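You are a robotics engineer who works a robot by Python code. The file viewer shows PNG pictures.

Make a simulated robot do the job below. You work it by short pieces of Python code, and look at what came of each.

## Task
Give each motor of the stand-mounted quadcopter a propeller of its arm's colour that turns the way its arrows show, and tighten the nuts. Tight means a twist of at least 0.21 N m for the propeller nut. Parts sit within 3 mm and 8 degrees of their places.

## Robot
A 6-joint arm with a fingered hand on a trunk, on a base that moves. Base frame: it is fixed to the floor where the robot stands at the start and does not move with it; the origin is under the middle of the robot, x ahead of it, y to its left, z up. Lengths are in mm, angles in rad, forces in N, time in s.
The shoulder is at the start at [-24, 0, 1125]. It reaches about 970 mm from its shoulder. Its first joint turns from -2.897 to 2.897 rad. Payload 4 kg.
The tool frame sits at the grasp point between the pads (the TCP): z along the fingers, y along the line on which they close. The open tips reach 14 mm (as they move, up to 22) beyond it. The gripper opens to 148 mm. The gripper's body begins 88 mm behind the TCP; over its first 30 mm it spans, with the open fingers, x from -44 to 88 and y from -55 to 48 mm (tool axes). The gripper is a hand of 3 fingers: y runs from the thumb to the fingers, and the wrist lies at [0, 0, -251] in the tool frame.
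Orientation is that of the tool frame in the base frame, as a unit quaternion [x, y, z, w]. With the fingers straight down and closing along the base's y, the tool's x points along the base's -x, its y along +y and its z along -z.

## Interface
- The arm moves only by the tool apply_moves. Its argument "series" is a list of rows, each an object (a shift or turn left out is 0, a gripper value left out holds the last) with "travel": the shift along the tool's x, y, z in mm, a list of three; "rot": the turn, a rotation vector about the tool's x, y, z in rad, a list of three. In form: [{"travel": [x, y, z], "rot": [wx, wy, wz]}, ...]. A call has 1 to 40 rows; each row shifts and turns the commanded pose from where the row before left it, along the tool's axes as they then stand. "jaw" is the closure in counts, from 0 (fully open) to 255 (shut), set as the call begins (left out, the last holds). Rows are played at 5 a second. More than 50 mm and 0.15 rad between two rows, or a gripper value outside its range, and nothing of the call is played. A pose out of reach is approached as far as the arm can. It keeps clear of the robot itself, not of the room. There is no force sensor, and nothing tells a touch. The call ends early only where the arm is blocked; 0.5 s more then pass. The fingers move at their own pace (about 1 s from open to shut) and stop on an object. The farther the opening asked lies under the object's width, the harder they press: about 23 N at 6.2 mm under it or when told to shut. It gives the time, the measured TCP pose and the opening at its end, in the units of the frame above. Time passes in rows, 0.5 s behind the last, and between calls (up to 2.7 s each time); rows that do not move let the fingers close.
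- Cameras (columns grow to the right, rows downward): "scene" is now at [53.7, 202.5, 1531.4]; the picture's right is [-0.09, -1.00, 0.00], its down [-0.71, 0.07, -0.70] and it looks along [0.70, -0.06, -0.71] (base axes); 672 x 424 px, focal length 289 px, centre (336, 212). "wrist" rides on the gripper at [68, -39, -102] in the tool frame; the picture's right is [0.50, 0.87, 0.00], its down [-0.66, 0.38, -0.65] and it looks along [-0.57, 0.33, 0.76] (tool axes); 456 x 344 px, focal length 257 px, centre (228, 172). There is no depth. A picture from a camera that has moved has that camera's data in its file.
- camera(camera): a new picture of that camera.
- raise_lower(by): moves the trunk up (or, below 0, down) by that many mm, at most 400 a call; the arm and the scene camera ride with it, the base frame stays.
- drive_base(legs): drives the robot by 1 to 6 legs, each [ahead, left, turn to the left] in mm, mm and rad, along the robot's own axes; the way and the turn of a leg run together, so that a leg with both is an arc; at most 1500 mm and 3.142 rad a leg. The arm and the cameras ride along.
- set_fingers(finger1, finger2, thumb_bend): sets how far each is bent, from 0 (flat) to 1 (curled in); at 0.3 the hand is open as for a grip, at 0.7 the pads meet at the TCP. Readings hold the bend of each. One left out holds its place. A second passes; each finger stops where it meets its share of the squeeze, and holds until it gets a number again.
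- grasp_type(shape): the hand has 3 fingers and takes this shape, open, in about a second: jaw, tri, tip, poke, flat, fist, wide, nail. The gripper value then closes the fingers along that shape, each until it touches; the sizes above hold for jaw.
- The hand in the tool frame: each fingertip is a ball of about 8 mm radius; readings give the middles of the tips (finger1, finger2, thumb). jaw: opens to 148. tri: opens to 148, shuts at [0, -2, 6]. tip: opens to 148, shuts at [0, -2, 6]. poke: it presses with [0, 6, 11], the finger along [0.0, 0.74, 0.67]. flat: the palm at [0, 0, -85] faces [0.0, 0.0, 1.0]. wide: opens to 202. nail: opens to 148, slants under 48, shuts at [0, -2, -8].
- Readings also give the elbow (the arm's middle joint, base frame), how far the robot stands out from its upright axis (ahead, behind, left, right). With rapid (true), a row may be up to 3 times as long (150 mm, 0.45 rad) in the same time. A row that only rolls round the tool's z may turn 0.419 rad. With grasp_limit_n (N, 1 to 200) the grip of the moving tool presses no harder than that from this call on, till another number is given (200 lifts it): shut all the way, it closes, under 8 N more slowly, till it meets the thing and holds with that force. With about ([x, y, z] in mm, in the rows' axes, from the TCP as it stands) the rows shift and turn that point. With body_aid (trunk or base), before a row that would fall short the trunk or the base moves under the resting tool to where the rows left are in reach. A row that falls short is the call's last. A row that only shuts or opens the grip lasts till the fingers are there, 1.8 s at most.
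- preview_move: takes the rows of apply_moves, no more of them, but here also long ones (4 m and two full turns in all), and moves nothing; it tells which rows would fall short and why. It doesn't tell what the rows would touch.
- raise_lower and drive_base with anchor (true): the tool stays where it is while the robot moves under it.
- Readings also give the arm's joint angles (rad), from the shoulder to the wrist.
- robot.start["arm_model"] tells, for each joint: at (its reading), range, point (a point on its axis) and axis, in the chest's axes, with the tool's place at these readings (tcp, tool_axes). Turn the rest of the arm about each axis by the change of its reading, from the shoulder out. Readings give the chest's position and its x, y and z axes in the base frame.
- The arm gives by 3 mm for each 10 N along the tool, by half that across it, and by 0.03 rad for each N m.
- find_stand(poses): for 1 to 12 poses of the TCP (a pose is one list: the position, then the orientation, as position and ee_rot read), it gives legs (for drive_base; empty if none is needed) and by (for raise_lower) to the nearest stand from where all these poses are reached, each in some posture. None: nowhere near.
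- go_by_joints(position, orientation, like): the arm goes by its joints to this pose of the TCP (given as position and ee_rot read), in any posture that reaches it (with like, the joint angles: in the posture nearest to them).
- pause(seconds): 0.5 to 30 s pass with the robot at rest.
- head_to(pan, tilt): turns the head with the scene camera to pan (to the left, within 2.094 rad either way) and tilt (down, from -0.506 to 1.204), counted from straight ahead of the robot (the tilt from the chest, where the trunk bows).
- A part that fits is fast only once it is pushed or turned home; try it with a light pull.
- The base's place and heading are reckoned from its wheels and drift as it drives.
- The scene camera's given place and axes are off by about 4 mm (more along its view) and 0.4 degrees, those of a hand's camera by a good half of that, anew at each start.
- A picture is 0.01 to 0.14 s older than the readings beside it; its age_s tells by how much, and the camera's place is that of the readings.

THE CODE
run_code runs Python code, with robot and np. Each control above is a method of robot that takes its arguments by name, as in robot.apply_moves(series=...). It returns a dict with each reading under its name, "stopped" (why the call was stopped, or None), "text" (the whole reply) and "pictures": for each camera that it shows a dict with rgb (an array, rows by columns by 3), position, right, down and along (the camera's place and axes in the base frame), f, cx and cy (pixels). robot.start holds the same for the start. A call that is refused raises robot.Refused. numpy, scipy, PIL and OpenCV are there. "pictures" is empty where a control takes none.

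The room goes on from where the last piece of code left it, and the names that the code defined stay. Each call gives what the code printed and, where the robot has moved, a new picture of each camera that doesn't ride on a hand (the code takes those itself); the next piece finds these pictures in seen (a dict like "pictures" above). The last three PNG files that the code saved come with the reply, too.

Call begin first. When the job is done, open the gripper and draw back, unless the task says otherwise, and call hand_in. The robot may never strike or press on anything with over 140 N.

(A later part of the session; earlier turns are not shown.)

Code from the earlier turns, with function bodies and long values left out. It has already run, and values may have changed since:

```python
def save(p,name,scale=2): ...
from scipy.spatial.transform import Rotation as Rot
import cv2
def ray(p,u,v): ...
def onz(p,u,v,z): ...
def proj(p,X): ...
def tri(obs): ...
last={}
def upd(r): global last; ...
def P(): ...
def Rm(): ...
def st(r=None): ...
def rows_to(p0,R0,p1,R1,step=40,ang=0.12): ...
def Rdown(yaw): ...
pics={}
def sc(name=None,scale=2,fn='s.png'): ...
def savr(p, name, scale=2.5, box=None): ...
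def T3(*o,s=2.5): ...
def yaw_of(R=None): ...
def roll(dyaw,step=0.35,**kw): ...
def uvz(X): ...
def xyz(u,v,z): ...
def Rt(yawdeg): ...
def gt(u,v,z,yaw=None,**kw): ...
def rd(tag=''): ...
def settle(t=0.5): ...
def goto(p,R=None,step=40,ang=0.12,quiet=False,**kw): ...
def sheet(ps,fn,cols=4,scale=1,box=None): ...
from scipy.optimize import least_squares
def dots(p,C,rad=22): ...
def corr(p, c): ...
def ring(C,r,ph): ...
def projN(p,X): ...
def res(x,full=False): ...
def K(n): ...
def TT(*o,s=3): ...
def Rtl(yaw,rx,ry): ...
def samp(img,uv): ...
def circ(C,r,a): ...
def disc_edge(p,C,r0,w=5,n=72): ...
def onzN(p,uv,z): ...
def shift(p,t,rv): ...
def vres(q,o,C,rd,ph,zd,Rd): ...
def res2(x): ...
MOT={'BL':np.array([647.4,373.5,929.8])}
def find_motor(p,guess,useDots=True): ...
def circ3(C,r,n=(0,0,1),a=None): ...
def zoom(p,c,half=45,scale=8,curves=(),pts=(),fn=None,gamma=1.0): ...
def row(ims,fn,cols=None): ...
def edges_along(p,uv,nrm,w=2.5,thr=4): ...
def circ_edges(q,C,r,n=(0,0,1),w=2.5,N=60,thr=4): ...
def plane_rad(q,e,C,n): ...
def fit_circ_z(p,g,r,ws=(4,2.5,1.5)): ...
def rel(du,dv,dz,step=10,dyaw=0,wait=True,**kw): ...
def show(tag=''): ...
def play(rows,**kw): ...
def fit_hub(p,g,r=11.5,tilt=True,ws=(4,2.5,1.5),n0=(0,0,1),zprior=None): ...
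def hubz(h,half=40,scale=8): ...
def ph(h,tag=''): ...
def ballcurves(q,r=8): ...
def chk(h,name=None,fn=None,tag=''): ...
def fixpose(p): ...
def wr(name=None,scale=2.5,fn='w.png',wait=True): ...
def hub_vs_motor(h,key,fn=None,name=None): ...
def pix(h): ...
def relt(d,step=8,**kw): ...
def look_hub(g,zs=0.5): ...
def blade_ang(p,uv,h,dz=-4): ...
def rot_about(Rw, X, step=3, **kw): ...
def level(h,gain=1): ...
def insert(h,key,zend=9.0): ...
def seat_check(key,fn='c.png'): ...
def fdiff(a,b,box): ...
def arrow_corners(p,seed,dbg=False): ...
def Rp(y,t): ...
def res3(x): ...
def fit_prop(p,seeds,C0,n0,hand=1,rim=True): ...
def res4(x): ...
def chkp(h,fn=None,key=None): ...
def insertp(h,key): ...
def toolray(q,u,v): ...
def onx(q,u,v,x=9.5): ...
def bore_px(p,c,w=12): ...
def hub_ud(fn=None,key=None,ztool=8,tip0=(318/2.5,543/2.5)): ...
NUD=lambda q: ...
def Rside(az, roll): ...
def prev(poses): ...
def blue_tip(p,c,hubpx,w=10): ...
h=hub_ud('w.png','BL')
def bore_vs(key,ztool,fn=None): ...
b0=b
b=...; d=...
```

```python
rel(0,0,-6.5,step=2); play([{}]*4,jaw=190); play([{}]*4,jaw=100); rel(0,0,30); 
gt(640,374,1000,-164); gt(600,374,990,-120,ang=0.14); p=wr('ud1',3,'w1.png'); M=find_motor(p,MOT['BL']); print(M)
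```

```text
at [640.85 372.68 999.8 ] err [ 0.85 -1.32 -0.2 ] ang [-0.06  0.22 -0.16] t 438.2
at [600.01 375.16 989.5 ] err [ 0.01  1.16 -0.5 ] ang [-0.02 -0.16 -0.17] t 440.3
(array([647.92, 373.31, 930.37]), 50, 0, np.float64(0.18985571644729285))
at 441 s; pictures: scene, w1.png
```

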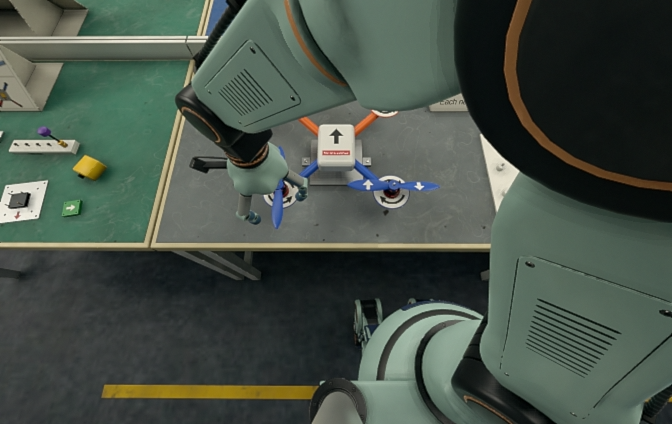

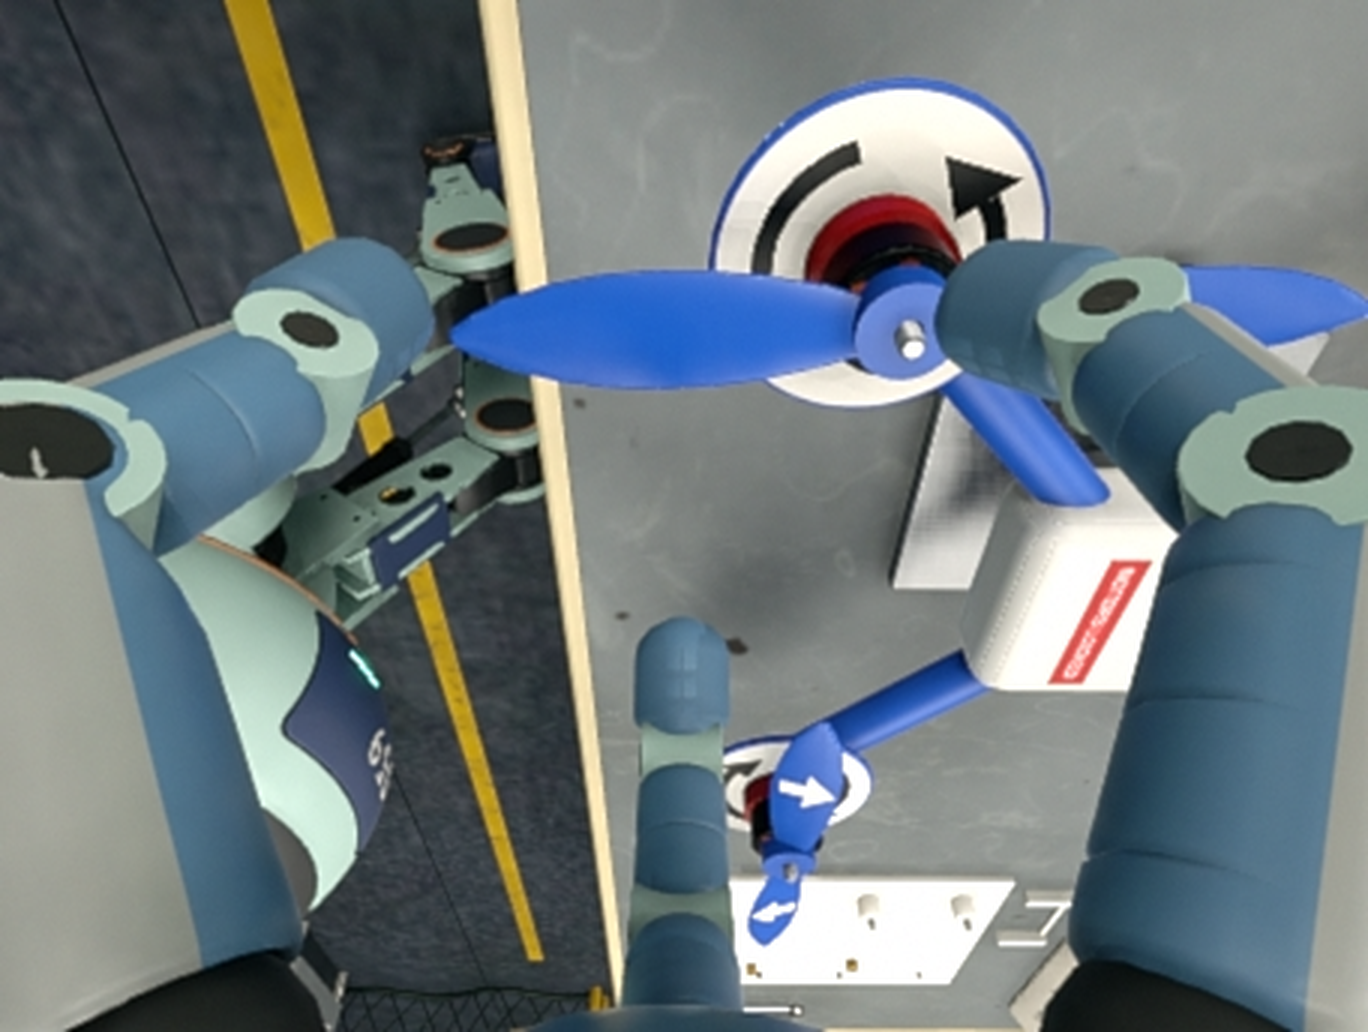

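```python
q=K('ud1'); X=onz(q,452/3,338/3,M[0][2]+4.25); dtip=uvz(X)-M[0]; print(dtip,np.degrees(np.arctan2(-dtip[1],-dtip[0])))
for u,v in [(660,270),(660,388),(590,273),(590,385)]: print(uvz(onz(q,u/3,v/3,M[0][2]+4.25))-M[0])
gt(680,250,1080,-90,ang=0.14); gt(720,60,1100,-90)
r=upd(robot.drive_base(legs=[[-300,0,0],[0,270,0]])); print(r['text'])
```

```text
[-100.64   -2.9     4.25] 1.6504194839843624
[-53.64  12.89   4.25]
[-54.21 -15.94   4.25]
[-68.48  12.24   4.25]
[-70.64 -15.1    4.25]
at [ 679.56  248.65 1081.3 ] err [-0.44 -1.35  1.3 ] ang [0.14 0.18 0.22] t 442.8
at [ 719.72   60.4  1100.2 ] err [-0.28  0.4   0.2 ] ang [-0.21 -0.27  0.22] t 444.9
time_s: 449.6
position: [326.2, 424.3, 1098.7]
ee_rot: [0.609, 0.793, 0.001, 0.004]
opening: 89.1
shape: tip
bend: [0.46, 0.46, 0.46]
fingertips: [[45.9, 27.2, 6.0], [-44.7, 26.3, 5.8], [-0.8, -53.0, 5.6]]
joint angles: [-0.066, 0.007, 0.0, 1.955, -0.017, 1.042, 0.07]
elbow: [23.2, 324.2, 1491.7]
trunk travel left (down, up): [-275.0, 42.0]
robot x, y, heading: [-38.6, 304.5, 0.258]
stands out: [432.0, 278.0, 334.0, 260.0]
chest position: [-91.3, 291.2, 1129.2]
chest axes: [[0.959, 0.2504, -0.1326], [-0.2526, 0.9676, 0.0005], [0.1284, 0.033, 0.9912]]
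head pan, tilt: [0.0, 1.201]
at 450 s; pictures: scene
```

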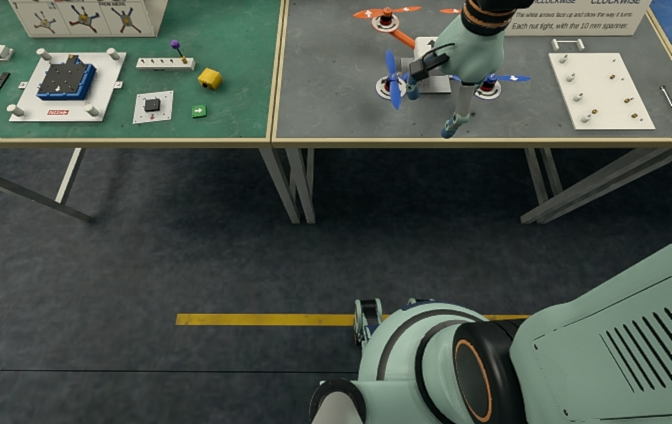

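```python
Mx=xyz(*MOT['BL'])
az=1.6
d=xyz(np.cos(np.radians(az)),np.sin(np.radians(az)),0)
Rmid=Rside(az,180)@Rot.from_rotvec([0,0,0]).as_matrix()
ps=[(xyz(480,370,1020),Rt(-90)),(Mx-d*150+[0,0,80],Rside(az,180)),(Mx-d*150+[0,0,4],Rside(az,165.3)),(Mx-d*64+[0,0,4],Rside(az,165.3)),(Mx-d*64+[0,0,50],Rside(az,165.3)),(Mx-d*64+[0,0,50],Rside(az,255)),(Mx-d*64+[0,0,50],Rside(az,345.3)),(Mx-d*64+[0,0,4],Rside(az,345.3)),(Mx-d*150+[0,0,4],Rside(az,345.3))]
print(prev(ps))
print(prev(ps[:2]))
```

```text
(12, "would fall short: row 2, 3, 4, 5, 6, 7, 8, 9, 10, 11, 12 (row 2: the arm can't take that pose from this posture; short by 3.0 mm and 0.244 rad; another posture of the arm reaches the last pose; with body_aid the robot looks for a place from which the rows are in reach)\nfingertips at the last pose, as now bent (base frame): [[408.0, 439.0, 921.0], [383.0, 523.0, 898.0], [389.0, 501.0, 986.0]]")
(3, "would fall short: row 2, 3 (row 2: the arm can't take that pose from this posture; short by 3.0 mm and 0.244 rad; no clear posture reaches the last pose from here; it does with the base -71.0 mm ahead and 71.0 to the left; it does with the tool turned by [0.0, 0.0, -0.262] rad about the base axes; with body_aid the robot looks for a place from which the rows are in reach)\nfingertips at the last pose, as now bent (base frame): [[380.0, 532.0, 1038.0], [406.0, 445.0, 1037.0], [393.0, 488.0, 958.0]]")
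at 450 s; pictures: scene
```

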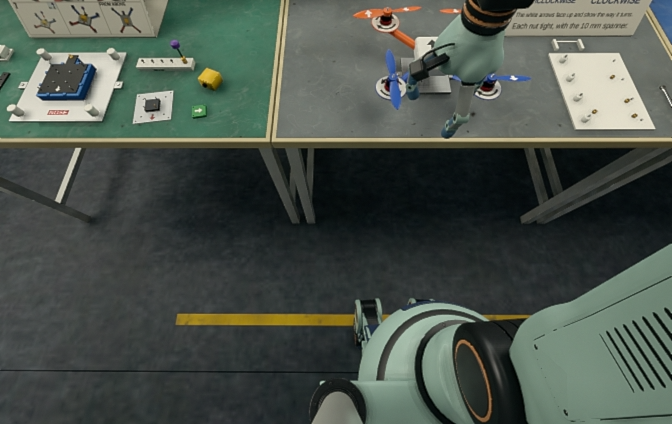

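```python
AM=robot.start['arm_model']
def fk(J,chest=None,cax=None):
    T=np.eye(4)
    for i in range(7):
        ax=np.array(AM['axis'][i],float)
        if np.linalg.norm(ax)<0.5: continue
        R=Rot.from_rotvec(ax/np.linalg.norm(ax)*(J[i]-AM['at'][i])).as_matrix(); p=np.array(AM['point'][i])
        Ti=np.eye(4); Ti[:3,:3]=R; Ti[:3,3]=p-R@p; T=T@Ti
    p=T[:3,:3]@np.array(AM['tcp'])+T[:3,3]; R=T[:3,:3]@np.array(AM['tool_axes']).T
    C=np.array(last['chest position']) if chest is None else chest; A=np.array(last['chest axes']).T if cax is None else cax
    return C+A@p,A@R
def ik(p,R,J0,chest=None):
    idx=[0,1,3,4,5,6]
    def rs(x):
        J=np.array(J0,float); J[idx]=x; pp,RR=fk(J,chest); U_,_,V_=np.linalg.svd(RR)
        return np.r_[(pp-p),200*Rot.from_matrix(R.T@U_@V_).as_rotvec(),0.3*(x-np.array(J0)[idx])]
    f=least_squares(rs,np.array(J0,float)[idx]); J=np.array(J0,float); J[idx]=f.x; return J,np.linalg.norm(f.fun[:6])
print(fk(last['joint angles'])[0],P()); print(AM['range'])
for du,dv in [(0,0),(-60,60),(-100,70),(-150,70)]:
    ch=np.array(last['chest position'])+xyz(du,dv,0); print(du,dv)
    J=[0,0.6,0,2.2,0,-1.3,0]
    for pp,R in ps[1:]:
        J,e=ik(pp,R,J,ch); print('   ',J,round(e,1))
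```

```text
[ 327.    424.47 1100.03] [ 326.2  424.3 1098.7]
[[-2.86234, 2.86234], [-1.46608, 2.05949], [0.0, 0.0], [0.03491, 2.56563], [-2.86234, 2.86234], [-2.00713, 2.00713], [-3.00197, 3.00197]]
0 0
    [-0.24  0.69  0.    2.61  0.21 -1.86  0.03] 0.0
    [-0.23  0.97  0.    2.49  0.21 -2.01 -0.2 ] 0.0
    [-0.18  0.91  0.    2.27  0.15 -1.74 -0.26] 0.0
    [-0.18  0.77  0.    2.34  0.15 -1.67 -0.27] 0.0
    [-0.18  0.77  0.    2.34  0.15 -1.67  1.3 ] 0.0
    [-0.18  0.77  0.    2.34  0.15 -1.67  2.88] 0.0
    [-0.18  0.91  0.    2.27  0.15 -1.74  2.89] 0.0
    [-0.23  0.97  0.    2.49  0.21 -2.01  2.95] 0.0
-60 60
    [ 0.    0.67  0.    2.46 -0.04 -1.7  -0.  ] 0.0
    [ 0.    0.92  0.    2.35 -0.04 -1.84 -0.27] 0.0
    [-0.    0.91  0.    2.11 -0.03 -1.58 -0.26] 0.0
    [-0.    0.78  0.    2.17 -0.03 -1.52 -0.26] 0.0
    [-0.    0.78  0.    2.17 -0.03 -1.52  1.31] 0.0
    [-0.    0.78  0.    2.17 -0.03 -1.52  2.89] 0.0
    [-0.    0.91  0.    2.11 -0.03 -1.58  2.88] 0.0
    [ 0.    0.92  0.    2.35 -0.04 -1.84  2.88] 0.0
-100 70
    [ 0.03  0.68  0.    2.35 -0.06 -1.58  0.  ] 0.0
    [ 0.03  0.91  0.    2.24 -0.06 -1.71 -0.26] 0.0
    [ 0.02  0.93  0.    1.98 -0.05 -1.47 -0.25] 0.0
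    [ 0.02  0.81  0.    2.04 -0.05 -1.41 -0.25] 0.0
    [ 0.02  0.81  0.    2.04 -0.05 -1.41  1.32] 0.0
    [ 0.02  0.81  0.    2.04 -0.05 -1.41  2.9 ] 0.0
    [ 0.02  0.93  0.    1.98 -0.05 -1.47  2.89] 0.0
    [ 0.03  0.91  0.    2.24 -0.06 -1.71  2.88] 0.0
-150 70
    [ 0.03  0.7   0.    2.19 -0.06 -1.45  0.01] 0.0
    [ 0.03  0.91  0.    2.1  -0.06 -1.57 -0.25] 0.0
    [ 0.02  0.97  0.    1.81 -0.05 -1.34 -0.24] 0.0
    [ 0.02  0.85  0.    1.87 -0.05 -1.29 -0.24] 0.0
    [ 0.02  0.85  0.    1.87 -0.05 -1.29  1.33] 0.0
    [ 0.02  0.85  0.    1.87 -0.05 -1.29  2.9 ] 0.0
    [ 0.02  0.97  0.    1.81 -0.05 -1.34  2.9 ] 0.0
    [ 0.03  0.91  0.    2.1  -0.06 -1.57  2.89] 0.0
at 450 s; pictures: none, as the robot has not moved
```

```python
b1=pics['b1']
for uv in [(441,398),(585,415),(735,440),(135,400)]: print(uvz(onz(b1,uv[0]/2,uv[1]/2,30)))
for uv in [(300,615),(650,645)]: print('bench edge',uvz(onz(b1,uv[0]/2,uv[1]/2,822)))
```

```text
[-726.1  -296.97   30.  ]
[-721.68 -802.34   30.  ]
[ -754.83 -1384.78    30.  ]
[-921.25  722.62   30.  ]
bench edge [-522.01  -16.13  822.  ]
bench edge [-542.8  -725.93  822.  ]
at 450 s; pictures: none, as the robot has not moved
```

```python
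r=upd(robot.drive_base(legs=[[-50,65,0]])); print(last['robot x, y, heading'],uvz(last['chest position']))
gt(590,374,1020,-75); p=wr('t',2,'w.png'); M=find_motor(p,MOT['BL']); print(M); M=find_motor(p,M[0]); print(M)
Mx=xyz(*M[0])
ps=[(xyz(480,370,1020),Rt(-90)),(Mx-d*150+[0,0,80],Rside(az,180)),(Mx-d*150+[0,0,4],Rside(az,165.3)),(Mx-d*64+[0,0,4],Rside(az,165.3)),(Mx-d*64+[0,0,50],Rside(az,165.3)),(Mx-d*64+[0,0,50],Rside(az,255)),(Mx-d*64+[0,0,50],Rside(az,345.3)),(Mx-d*64+[0,0,4],Rside(az,345.3)),(Mx-d*150+[0,0,4],Rside(az,345.3))]
print(prev(ps))
```

```text
[-101.5, 354.5, 0.253] [ -62.02  370.19 1129.1 ]
at [ 589.68  373.66 1020.  ] err [-0.32 -0.34  0.  ] ang [-0.21 -0.14 -0.15] t 453.4
(array([656.61, 366.48, 928.96]), 55, 0, np.float64(0.3763818125523528))
(array([656.61, 366.47, 928.94]), 55, 0, np.float64(0.34514717639119397))
(12, "would fall short: row 2, 3, 4, 5, 6, 7, 8, 9, 10, 11, 12 (row 2: the arm can't take that pose from this posture; short by 3.0 mm and 0.175 rad; another posture of the arm reaches the last pose; with body_aid the robot looks for a place from which the rows are in reach)\nfingertips at the last pose, as now bent (base frame): [[418.0, 432.0, 918.0], [393.0, 517.0, 897.0], [400.0, 494.0, 984.0]]")
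at 454 s; pictures: scene, w.png
```

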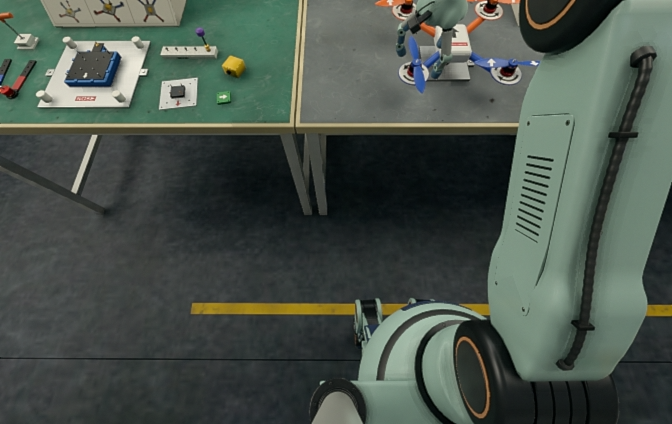

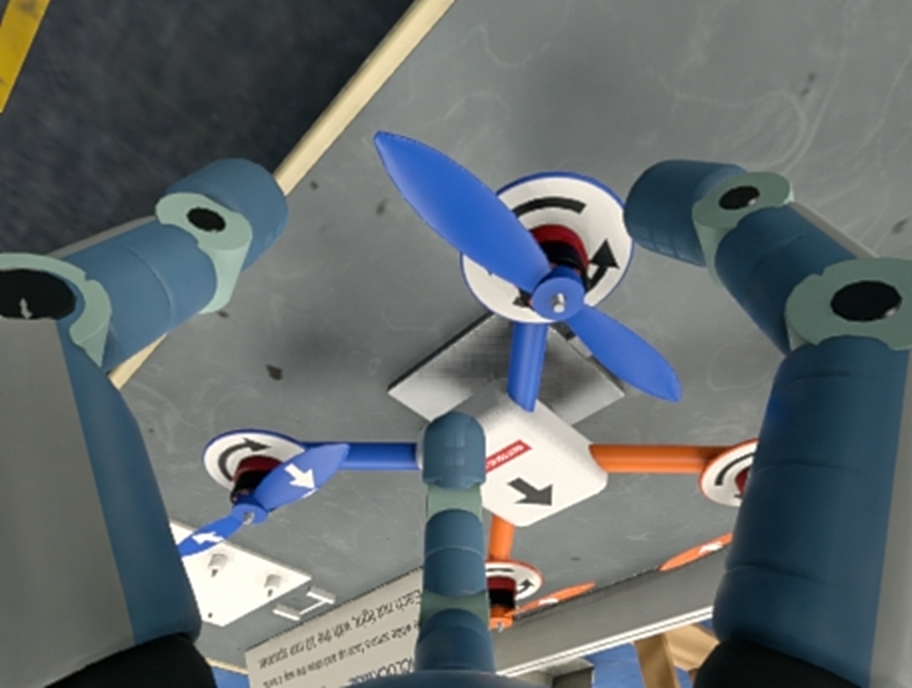

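```python
MOT0={k:v.copy() for k,v in MOT.items()}
MOT['BL']=M[0].copy()
q=K('t'); X=onz(q,377/2,132/2,M[0][2]+4.25); dt=uvz(X)-M[0]; az=np.degrees(np.arctan2(-dt[1],-dt[0])); X2=uvz(onz(q,677/2,400/2,M[0][2]+4.25))-M[0]; print(dt,az,X2)
d=xyz(np.cos(np.radians(az)),np.sin(np.radians(az)),0)
gt(460,368,1070,-90)
pt=xyz(490,363,1070); Rg=Rside(az,180); J,e=ik(pt,Rg,[0,0.6,0,2.2,0,-1.3,0]); print(J,e)
r=upd(robot.go_by_joints(position=[float(a) for a in pt],orientation=[float(a) for a in Rot.from_matrix(Rg).as_quat()],like=[float(a) for a in J])); print(r['text'])
print(prev(ps[2:]))
```

```text
[-100.76   -1.33    4.25] 0.7553239558958182 [101.37   3.05   4.25]
at [ 461.41  366.81 1072.5 ] err [ 1.41 -1.19  2.5 ] ang [0.21 0.27 0.22] t 456.2
[ 0.03  0.45  0.    2.57 -0.05 -1.59  0.  ] 0.00022819729650149924
Traceback (most recent call last):
  File "code73", line 8, in <module>
    r=upd(robot.go_by_joints(position=[float(a) for a in pt],orientation=[float(a) for a in Rot.from_matrix(Rg).as_quat()],like=[float(a) for a in J])); print(r['text'])
          ~~~~~~~~~~~~~~~~~~^^^^^^^^^^^^^^^^^^^^^^^^^^^^^^^^^^^^^^^^^^^^^^^^^^^^^^^^^^^^^^^^^^^^^^^^^^^^^^^^^^^^^^^^^^^^^^^^^^^^^^^^^^^^^^^^^^^^^^^^^^
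Refused: it found no way there; nothing moved
at 456 s; pictures: scene
```

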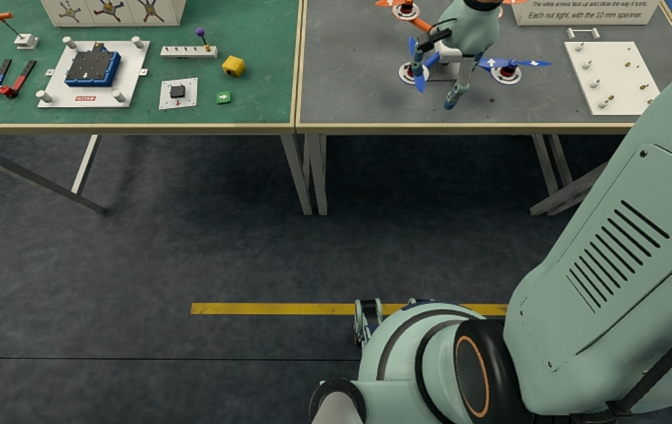

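```python
pt=xyz(570,365,1085); J,e=ik(pt,Rg,[0,0.6,0,2.2,0,-1.3,0]); print(J,e,last['joint angles'])
try:
    r=upd(robot.go_by_joints(position=[float(a) for a in pt],orientation=[float(a) for a in Rot.from_matrix(Rg).as_quat()],like=[float(a) for a in J])); print(r['text'])
    ps=[(Mx-d*140+[0,0,80],Rside(az,180)),(Mx-d*140+[0,0,4],Rside(az,165.3)),(Mx-d*64+[0,0,4],Rside(az,165.3)),(Mx-d*64+[0,0,50],Rside(az,165.3)),(Mx-d*64+[0,0,50],Rside(az,255)),(Mx-d*64+[0,0,50],Rside(az,345.3)),(Mx-d*64+[0,0,4],Rside(az,345.3)),(Mx-d*140+[0,0,4],Rside(az,345.3))]
    print(prev(ps))
except robot.Refused as e: print(e)
```

```text
[ 0.02  0.46  0.    2.33 -0.04 -1.36  0.01] 7.876746417853388e-05 [0.005, 0.246, 0.0, 1.705, 0.005, 1.061, -0.016]
time_s: 460.0
position: [456.7, 499.3, 1083.3]
ee_rot: [0.428, 0.564, 0.563, 0.427]
opening: 89.0
shape: tip
bend: [0.46, 0.46, 0.46]
fingertips: [[45.9, 27.2, 6.0], [-45.2, 26.6, 5.7], [-0.8, -53.0, 5.6]]
joint angles: [0.021, 0.459, 0.0, 2.332, -0.04, -1.353, 0.01]
elbow: [109.9, 406.4, 1414.6]
trunk travel left (down, up): [-275.0, 42.0]
robot x, y, heading: [-101.7, 354.6, 0.253]
stands out: [596.0, 278.0, 335.0, 260.0]
chest position: [-154.7, 341.6, 1129.2]
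chest axes: [[0.959, 0.2505, -0.1327], [-0.2527, 0.9675, 0.0], [0.1284, 0.0335, 0.9912]]
head pan, tilt: [0.0, 1.201]
(10, 'every row is in reach\nfingertips at the last pose, as now bent (base frame): [[426.0, 437.0, 920.0], [402.0, 523.0, 898.0], [408.0, 500.0, 986.0]]')
at 460 s; pictures: scene
```

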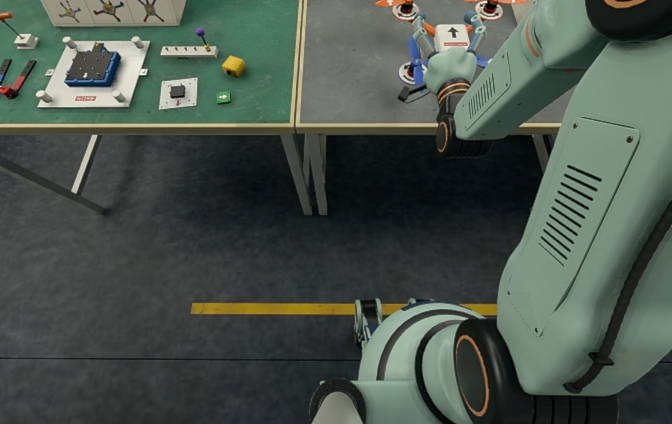

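```python
play([{}]*3,jaw=150)
goto(Mx-d*137+[0,0,70],Rside(az,165.3),step=25); goto(Mx-d*137+[0,0,4.25],Rside(az,165.3),step=15); p=wr('f1',2.5); show(); print(last['joint angles'])
q=K(p)
zoom(q,projN(q,Mx),60,6,curves=[projN(q,circ3(Mx+[0,0,8.5],11.6)),projN(q,circ3(Mx,11.6)),projN(q,circ3(Mx+[0,0,15],2.2)),projN(q,circ3(Mx-[0,0,26],41.5))],gamma=0.7,fn='c.png')
```

```text
at [ 520.65  363.88 1000.9 ] err [ 1.02 -0.78  1.96] ang [ 0.   -0.3   0.04] t 463.4
at [518.42 366.03 933.  ] err [-1.2   1.36 -0.19] ang [-0.1   0.11  0.15] t 465.2
 TCP [518.42 366.03 933.1 ] yaw 0.4 tilt uv [57.29  0.9 ] open 60.2 tips [[33.7, 18.8, 5.9], [-33.4, 19.1, 5.8], [0.0, -39.5, 6.0]] t 465.7
[0.021, 0.916, 0.0, 2.327, -0.04, -1.801, -0.264]
at 466 s; pictures: scene, w.png, c.png
```

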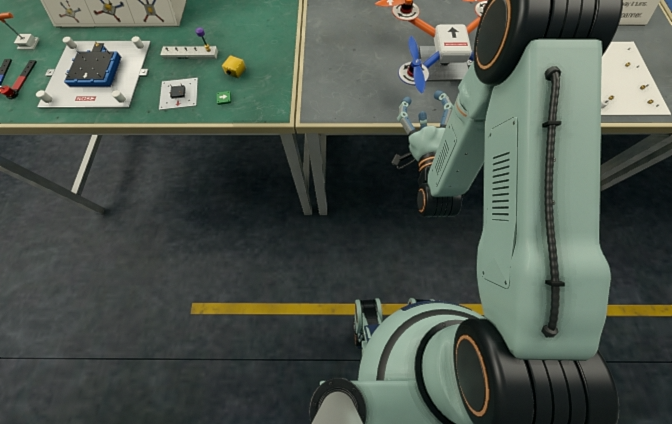

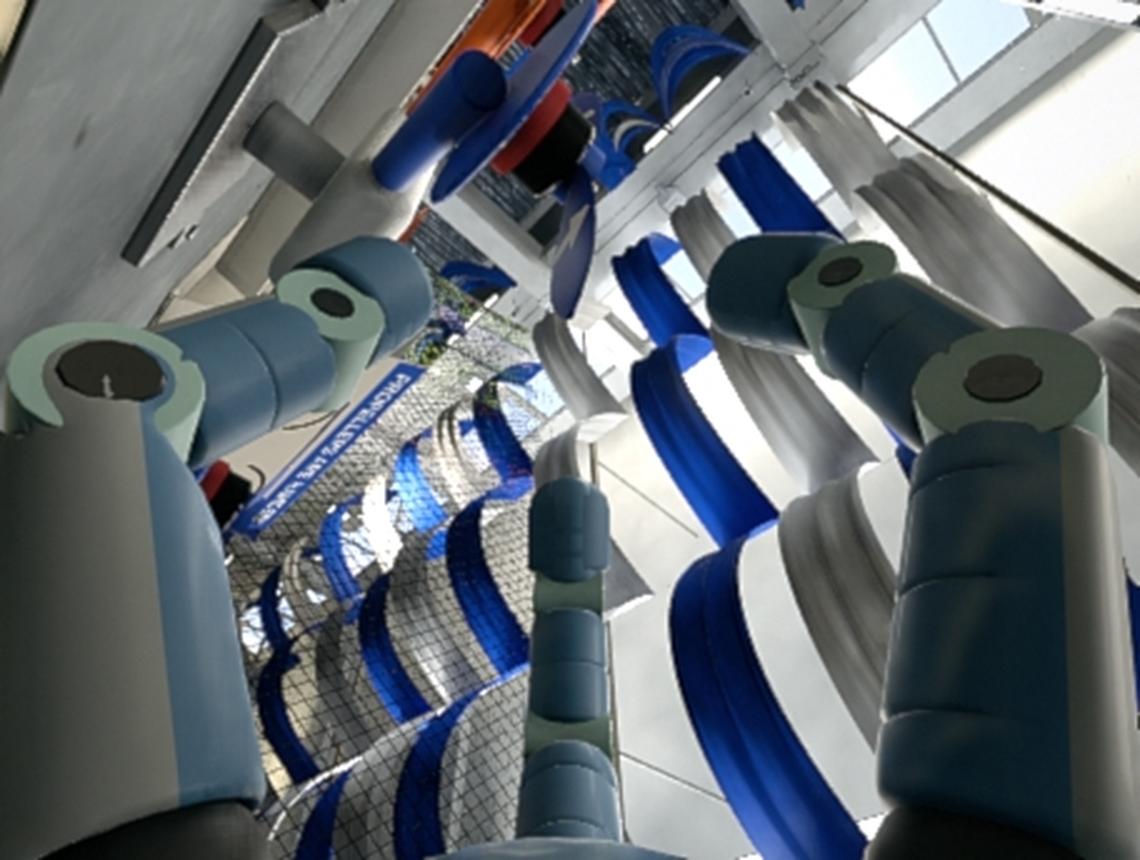

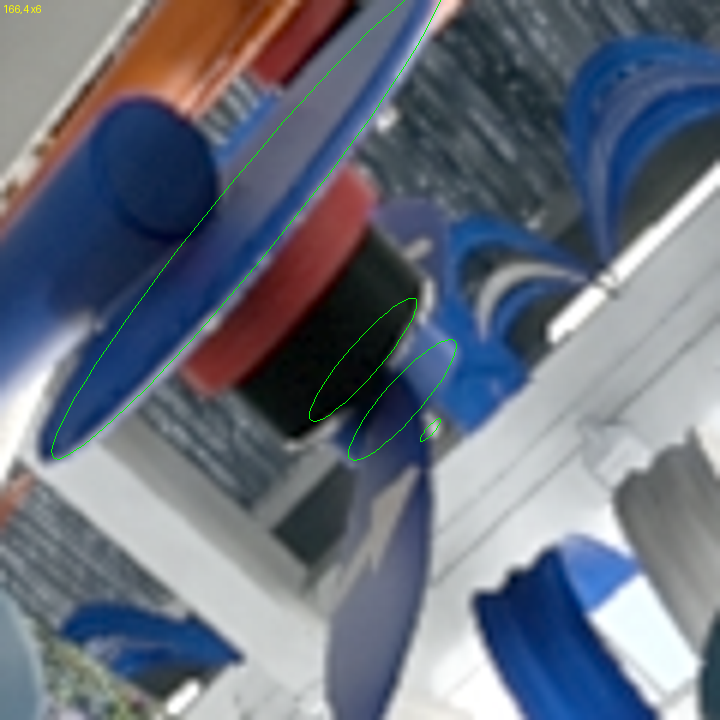

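```python
Rg=Rside(az,165.3)
goto(Mx-d*64+[0,0,4.25]+Rg[:,1]*2.5,Rg,step=10); p=wr('f2',2.5,'w1.png'); q=K(p); print('motor in tool',q['R'].T@(Mx-q['tcp']))
play([{}]*6,jaw=255,grasp_limit_n=8); settle(1); show(); p=wr('f3',2.5,'w2.png'); q=K(p); print('motor in tool',q['R'].T@(Mx-q['tcp']))
def ov(p,fn=None,Mx_=None):
    q=K(p); X=Mx if Mx_ is None else Mx_
    return zoom(q,projN(q,X)+[0,20],70,6,curves=[projN(q,circ3(X+[0,0,8.5],11.6)),projN(q,circ3(X,15.5)),projN(q,circ3(X+[0,0,15],2.2)),projN(q,circ3(X-[0,0,26],41.5))],gamma=0.7,fn=fn)
row([ov('f2'),ov('f3')],'c.png')
```

```text
at [593.74 365.96 936.3 ] err [ 1.13 -0.3   0.69] ang [-0.1   0.11  0.15] t 468.2
motor in tool [ 1.83 -5.63 64.76]
 TCP [593.86 366.03 936.2 ] yaw 0.4 tilt uv [57.29  0.9 ] open 0.8 tips [[5.2, 3.3, 6.2], [-6.2, 3.5, 6.3], [0.3, -9.4, 5.9]] t 473.2
motor in tool [ 1.76 -5.68 64.54]
at 474 s; pictures: scene, w1.png, w2.png, c.png
```

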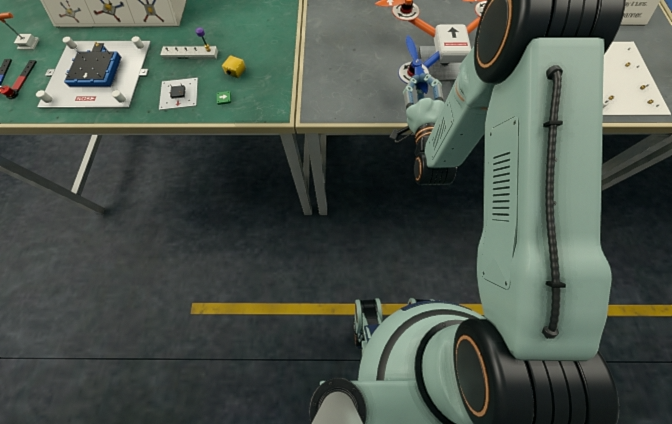

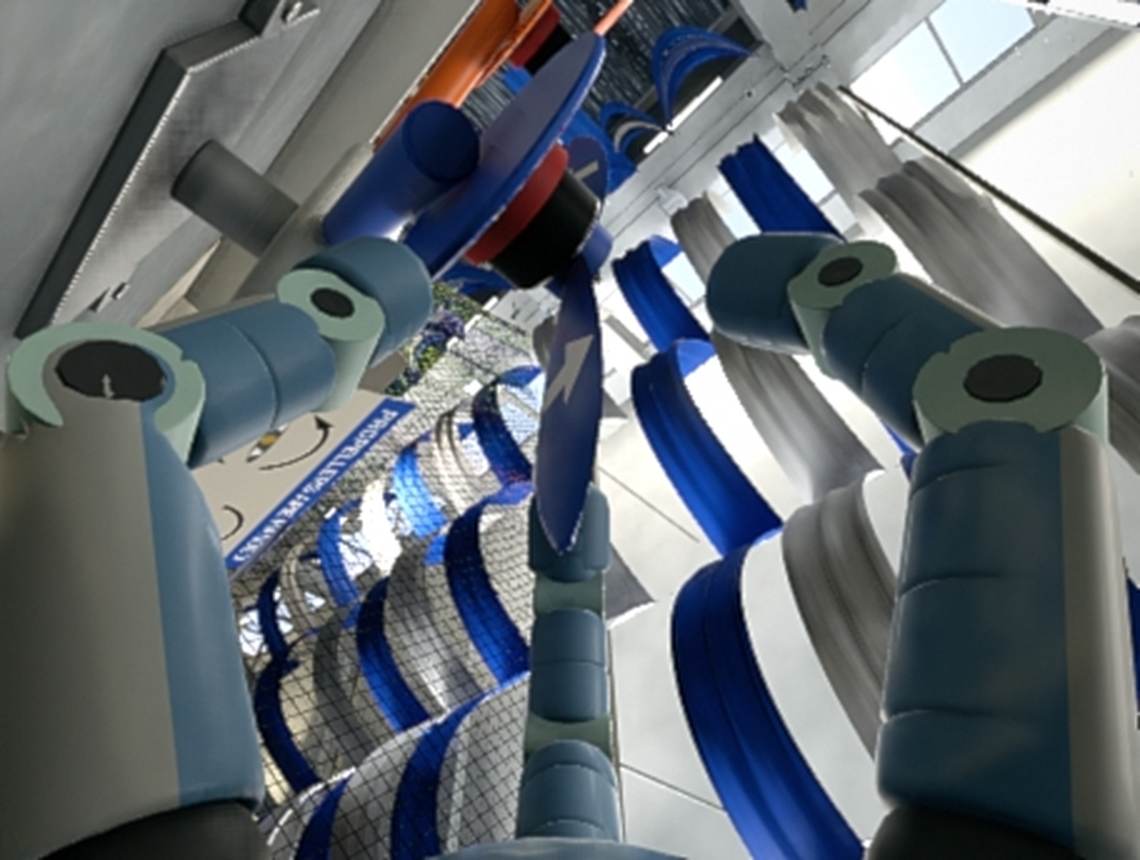

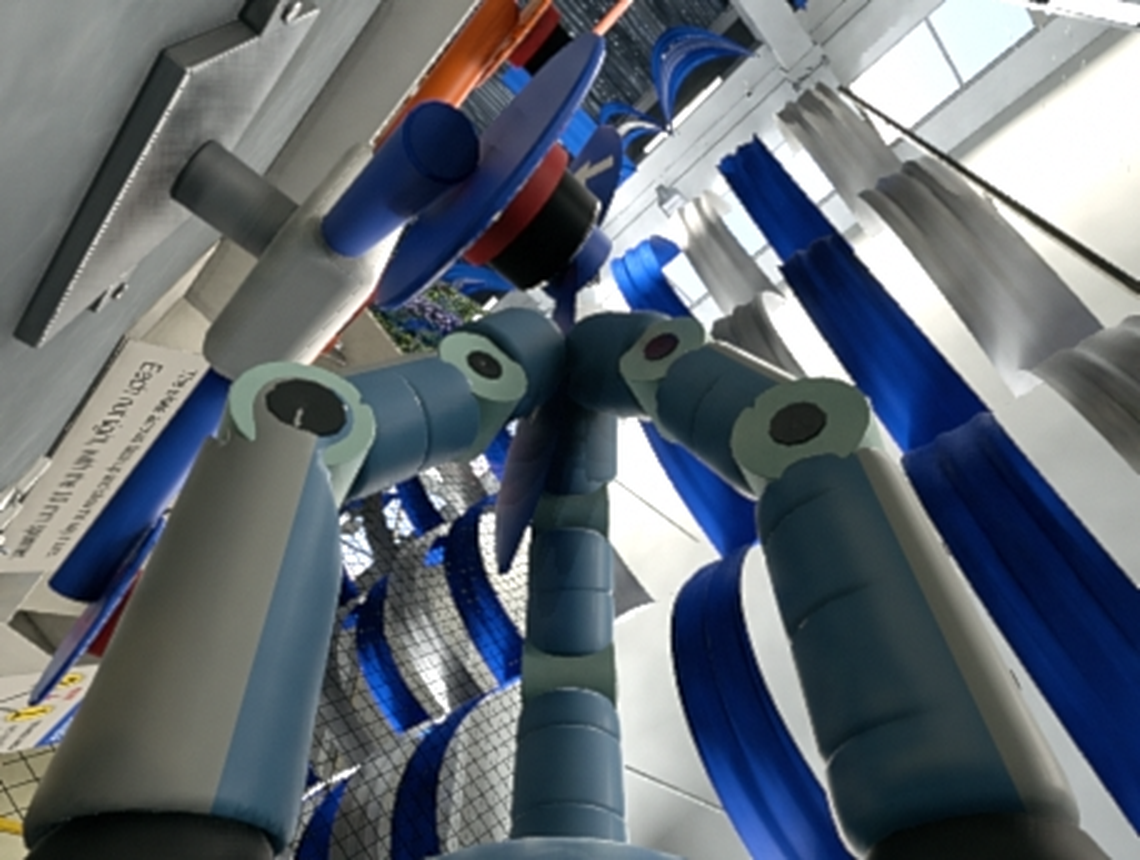

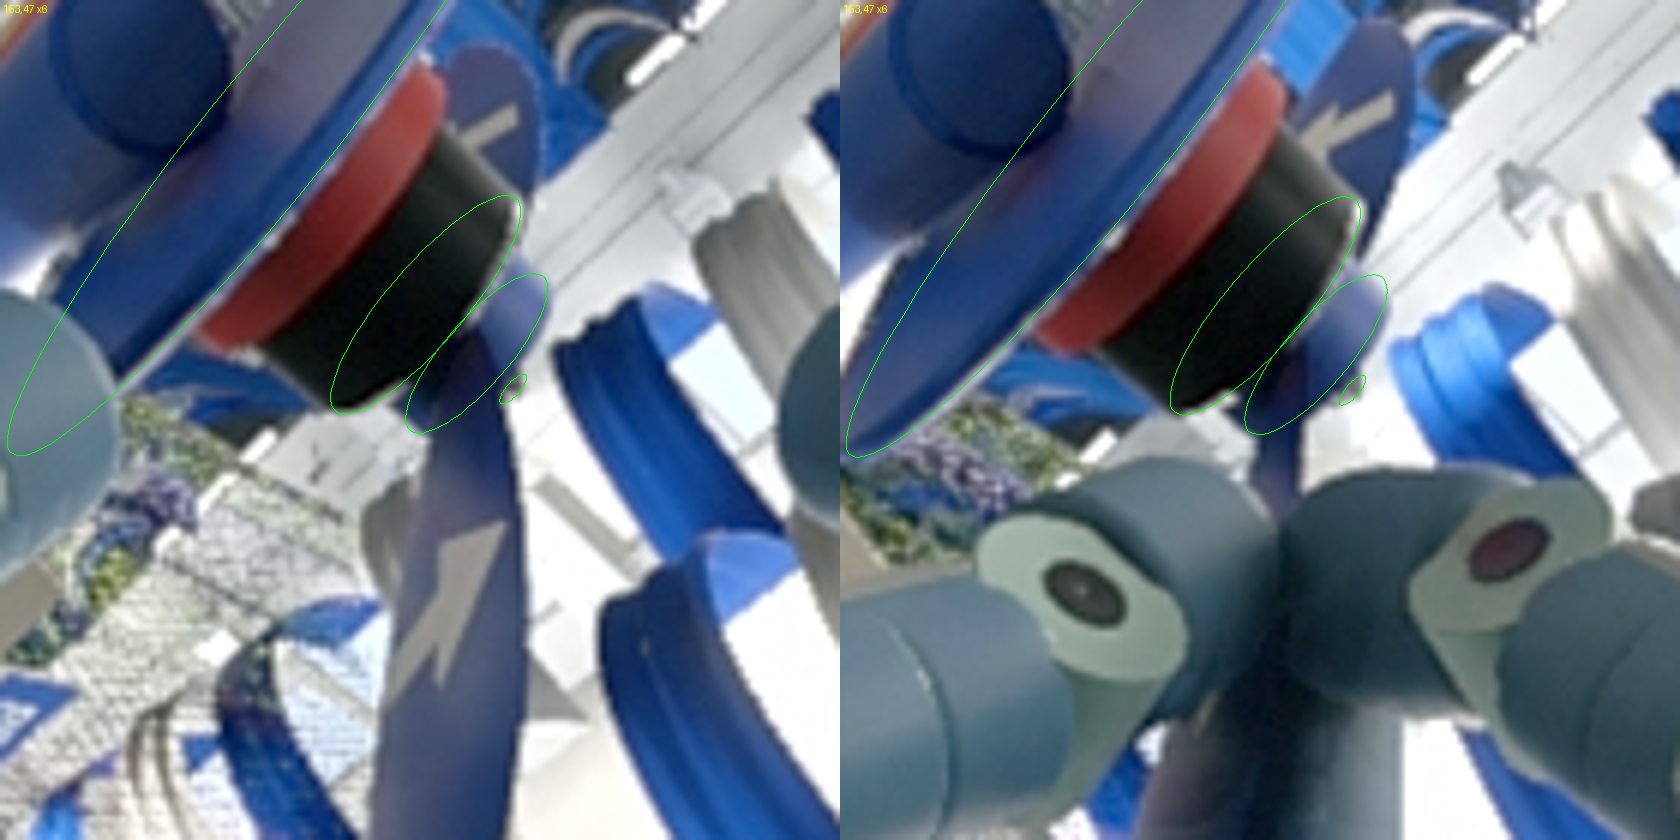

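```python
def tipdir(p,uv,C,L=100.3,far=False):
    q=K(p); o,dd=ray(q,*uv); w=o-C; disc=(w@dd)**2-w@w+L*L; s=-(w@dd)+(1 if far else -1)*np.sqrt(max(disc,0)); X=o+s*dd; return uvz(X-C),q['R'].T@(X-q['tcp']),disc
Cc=Mx+[0,0,4.25]
for n,uv in [('f2',(560/2.5,550/2.5)),('f3',(503/2.5,572/2.5))]:
    q=K(n)
    f=least_squares(lambda x:projN(q,Cc+100.3*xyz(-np.cos(x[0])*np.cos(x[1]),-np.sin(x[0])*np.cos(x[1]),np.sin(x[1])))-uv,[0,0])
    X=Cc+58*xyz(-np.cos(f.x[0]),-np.sin(f.x[0]),np.sin(f.x[1]))
    print(n,np.degrees(f.x),f.fun,'blade centre at pinch, tool',q['R'].T@(X-q['tcp']))
```

```text
f2 [2.69 0.79] [0. 0.] blade centre at pinch, tool [-1.23 -1.47  6.77]
f3 [ 9.42 -0.37] [0. 0.] blade centre at pinch, tool [-7.56 -4.36  7.17]
at 474 s; pictures: none, as the robot has not moved
```

```python
def blade_state(name,guess):
    p=wr(name,2.5,'w.png'); q=K(p); return p
rel(0,7.5,0,step=2); play([{}]*4,jaw=215); rel(0,-8.5,2.0,step=2); show(); p=wr('f4',2.5,'w1.png')
play([{}]*6,jaw=255,grasp_limit_n=8); settle(1); show(); p=wr('f5',2.5,'w2.png'); q=K(p); print('motor in tool',q['R'].T@(Mx-q['tcp']))
row([ov('f4'),ov('f5')],'c.png')
```

```text
TCP [594.31 365.4  935.3 ] yaw 0.4 tilt uv [57.29  0.9 ] open 22.6 tips [[16.4, 10.1, 5.3], [-16.9, 10.0, 6.4], [-0.1, -19.0, 6.6]] t 479.0
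 TCP [594.63 365.41 935.4 ] yaw 0.4 tilt uv [57.29  0.9 ] open 2.3 tips [[6.4, 2.2, 6.0], [-7.6, 4.3, 4.6], [-0.3, -9.3, 6.9]] t 482.9
motor in tool [ 2.79 -7.63 64.29]
at 483 s; pictures: scene, w1.png, w2.png, c.png
```

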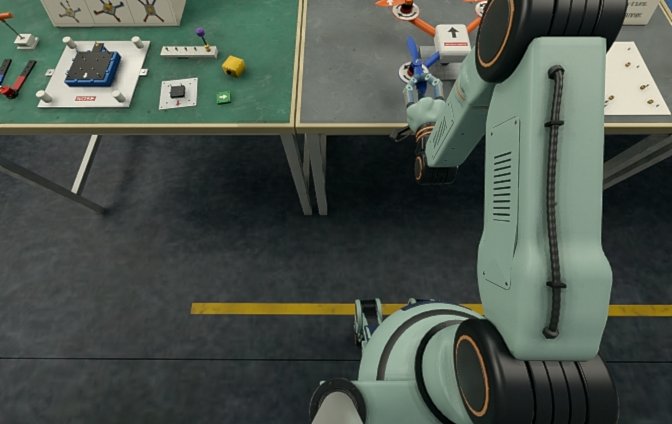

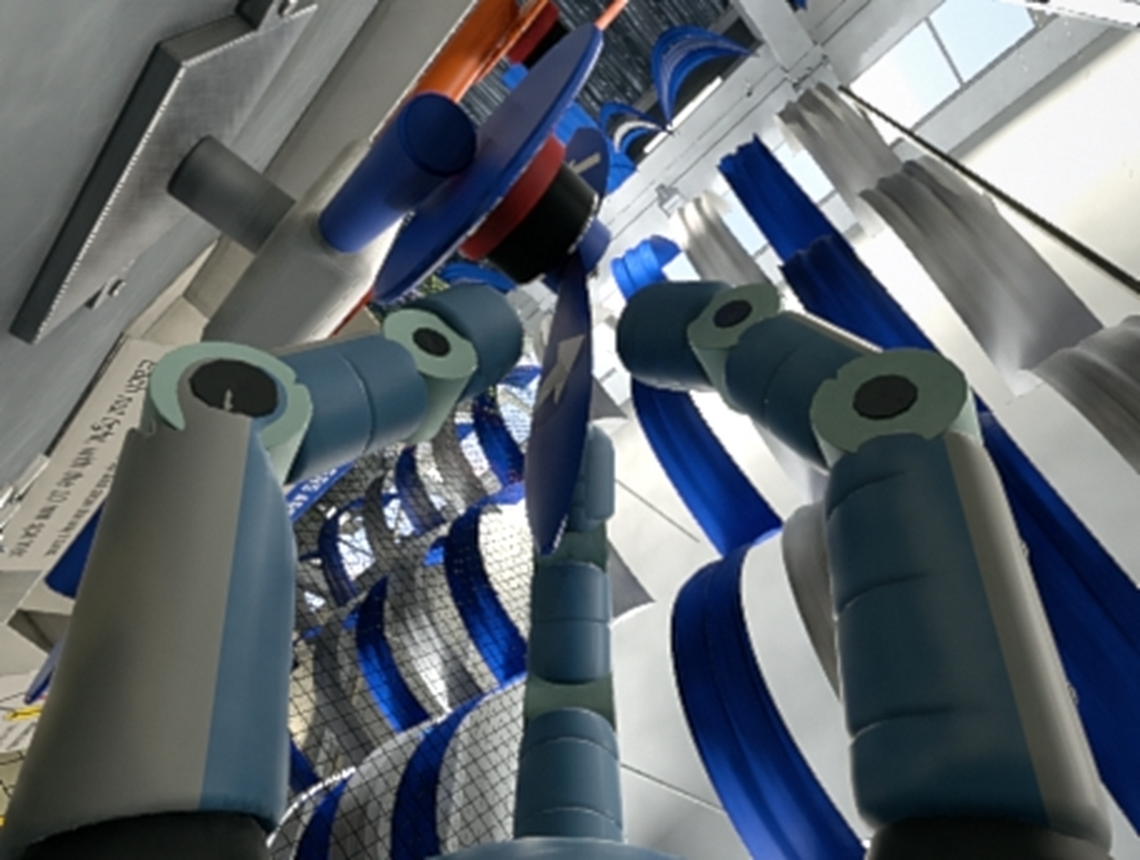

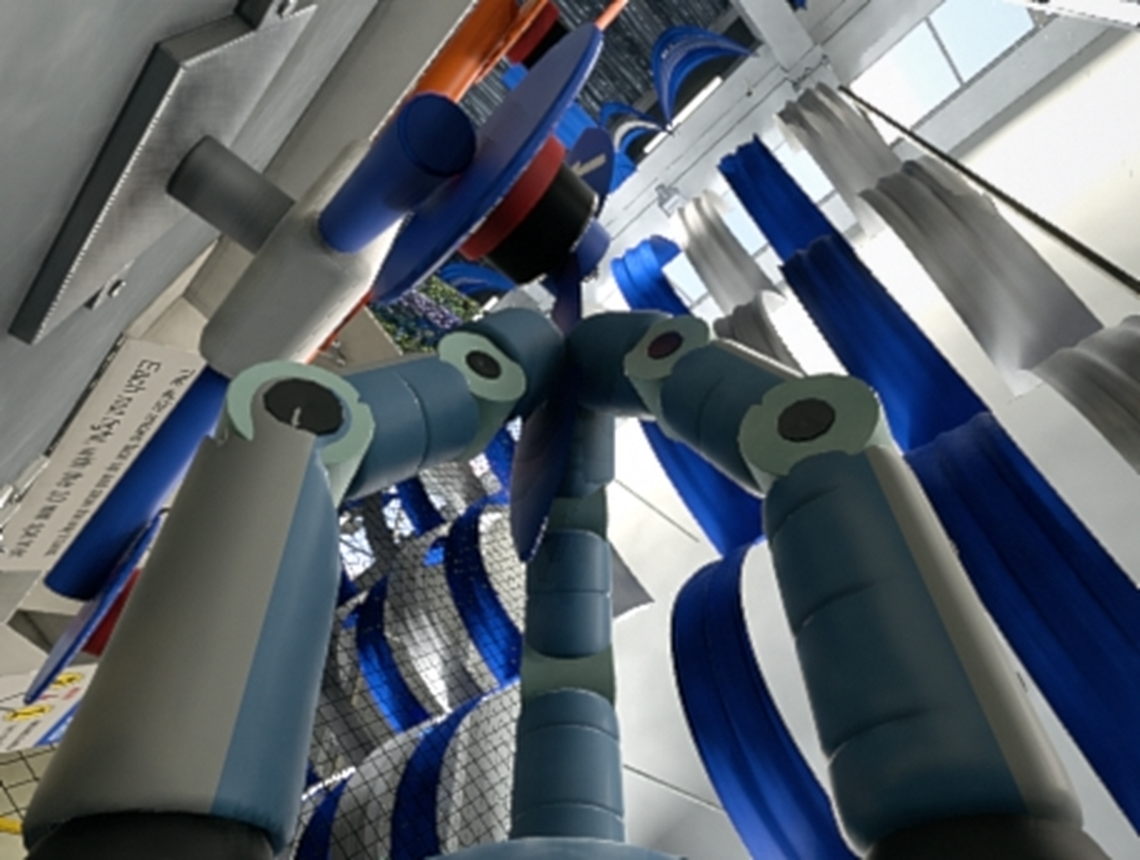

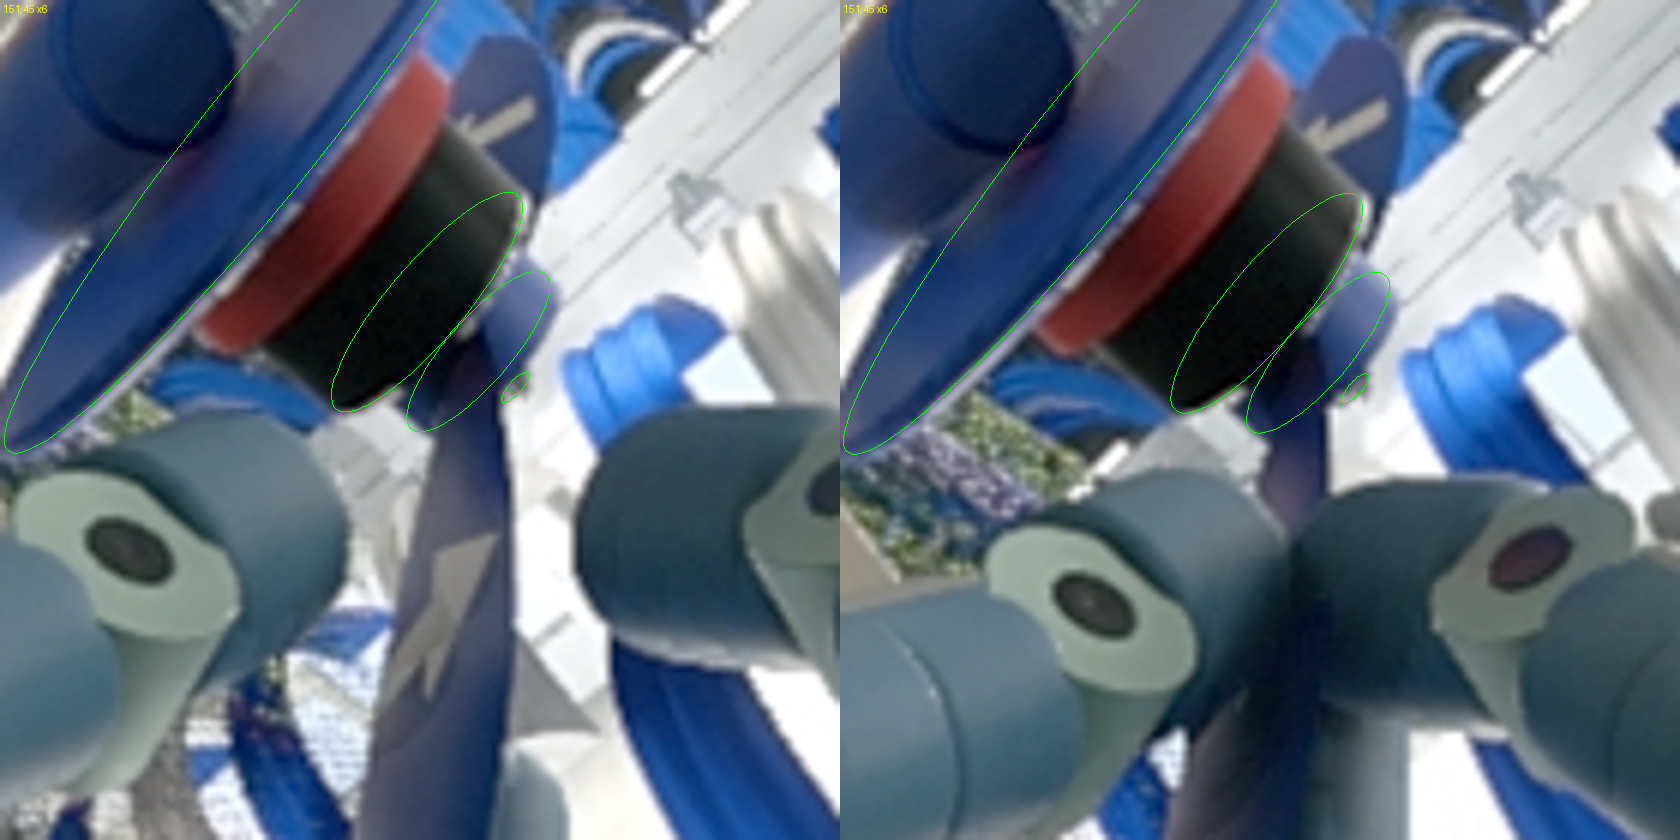

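```python
ims=[]
for i in range(3):
    rel(0,0,4,step=1); ims.append(ov(wr(None,fn=None,wait=False))); show()
row(ims,'c.png')
```

```text
TCP [594.54 364.71 941.1 ] yaw 0.2 tilt uv [57.29  0.96] open 1.8 tips [[6.4, 2.2, 6.0], [-7.1, 3.0, 5.8], [0.1, -9.9, 6.2]] t 484.9
 TCP [593.69 364.63 944.7 ] yaw 0.2 tilt uv [57.29  0.96] open 2.1 tips [[6.4, 2.2, 6.0], [-6.2, 2.6, 5.3], [0.1, -9.9, 6.2]] t 486.5
 TCP [594.79 363.71 949.  ] yaw 0.2 tilt uv [57.29  0.96] open 2.7 tips [[6.4, 2.2, 6.0], [-6.2, 2.6, 5.3], [0.1, -9.9, 6.2]] t 488.0
at 488 s; pictures: scene
```

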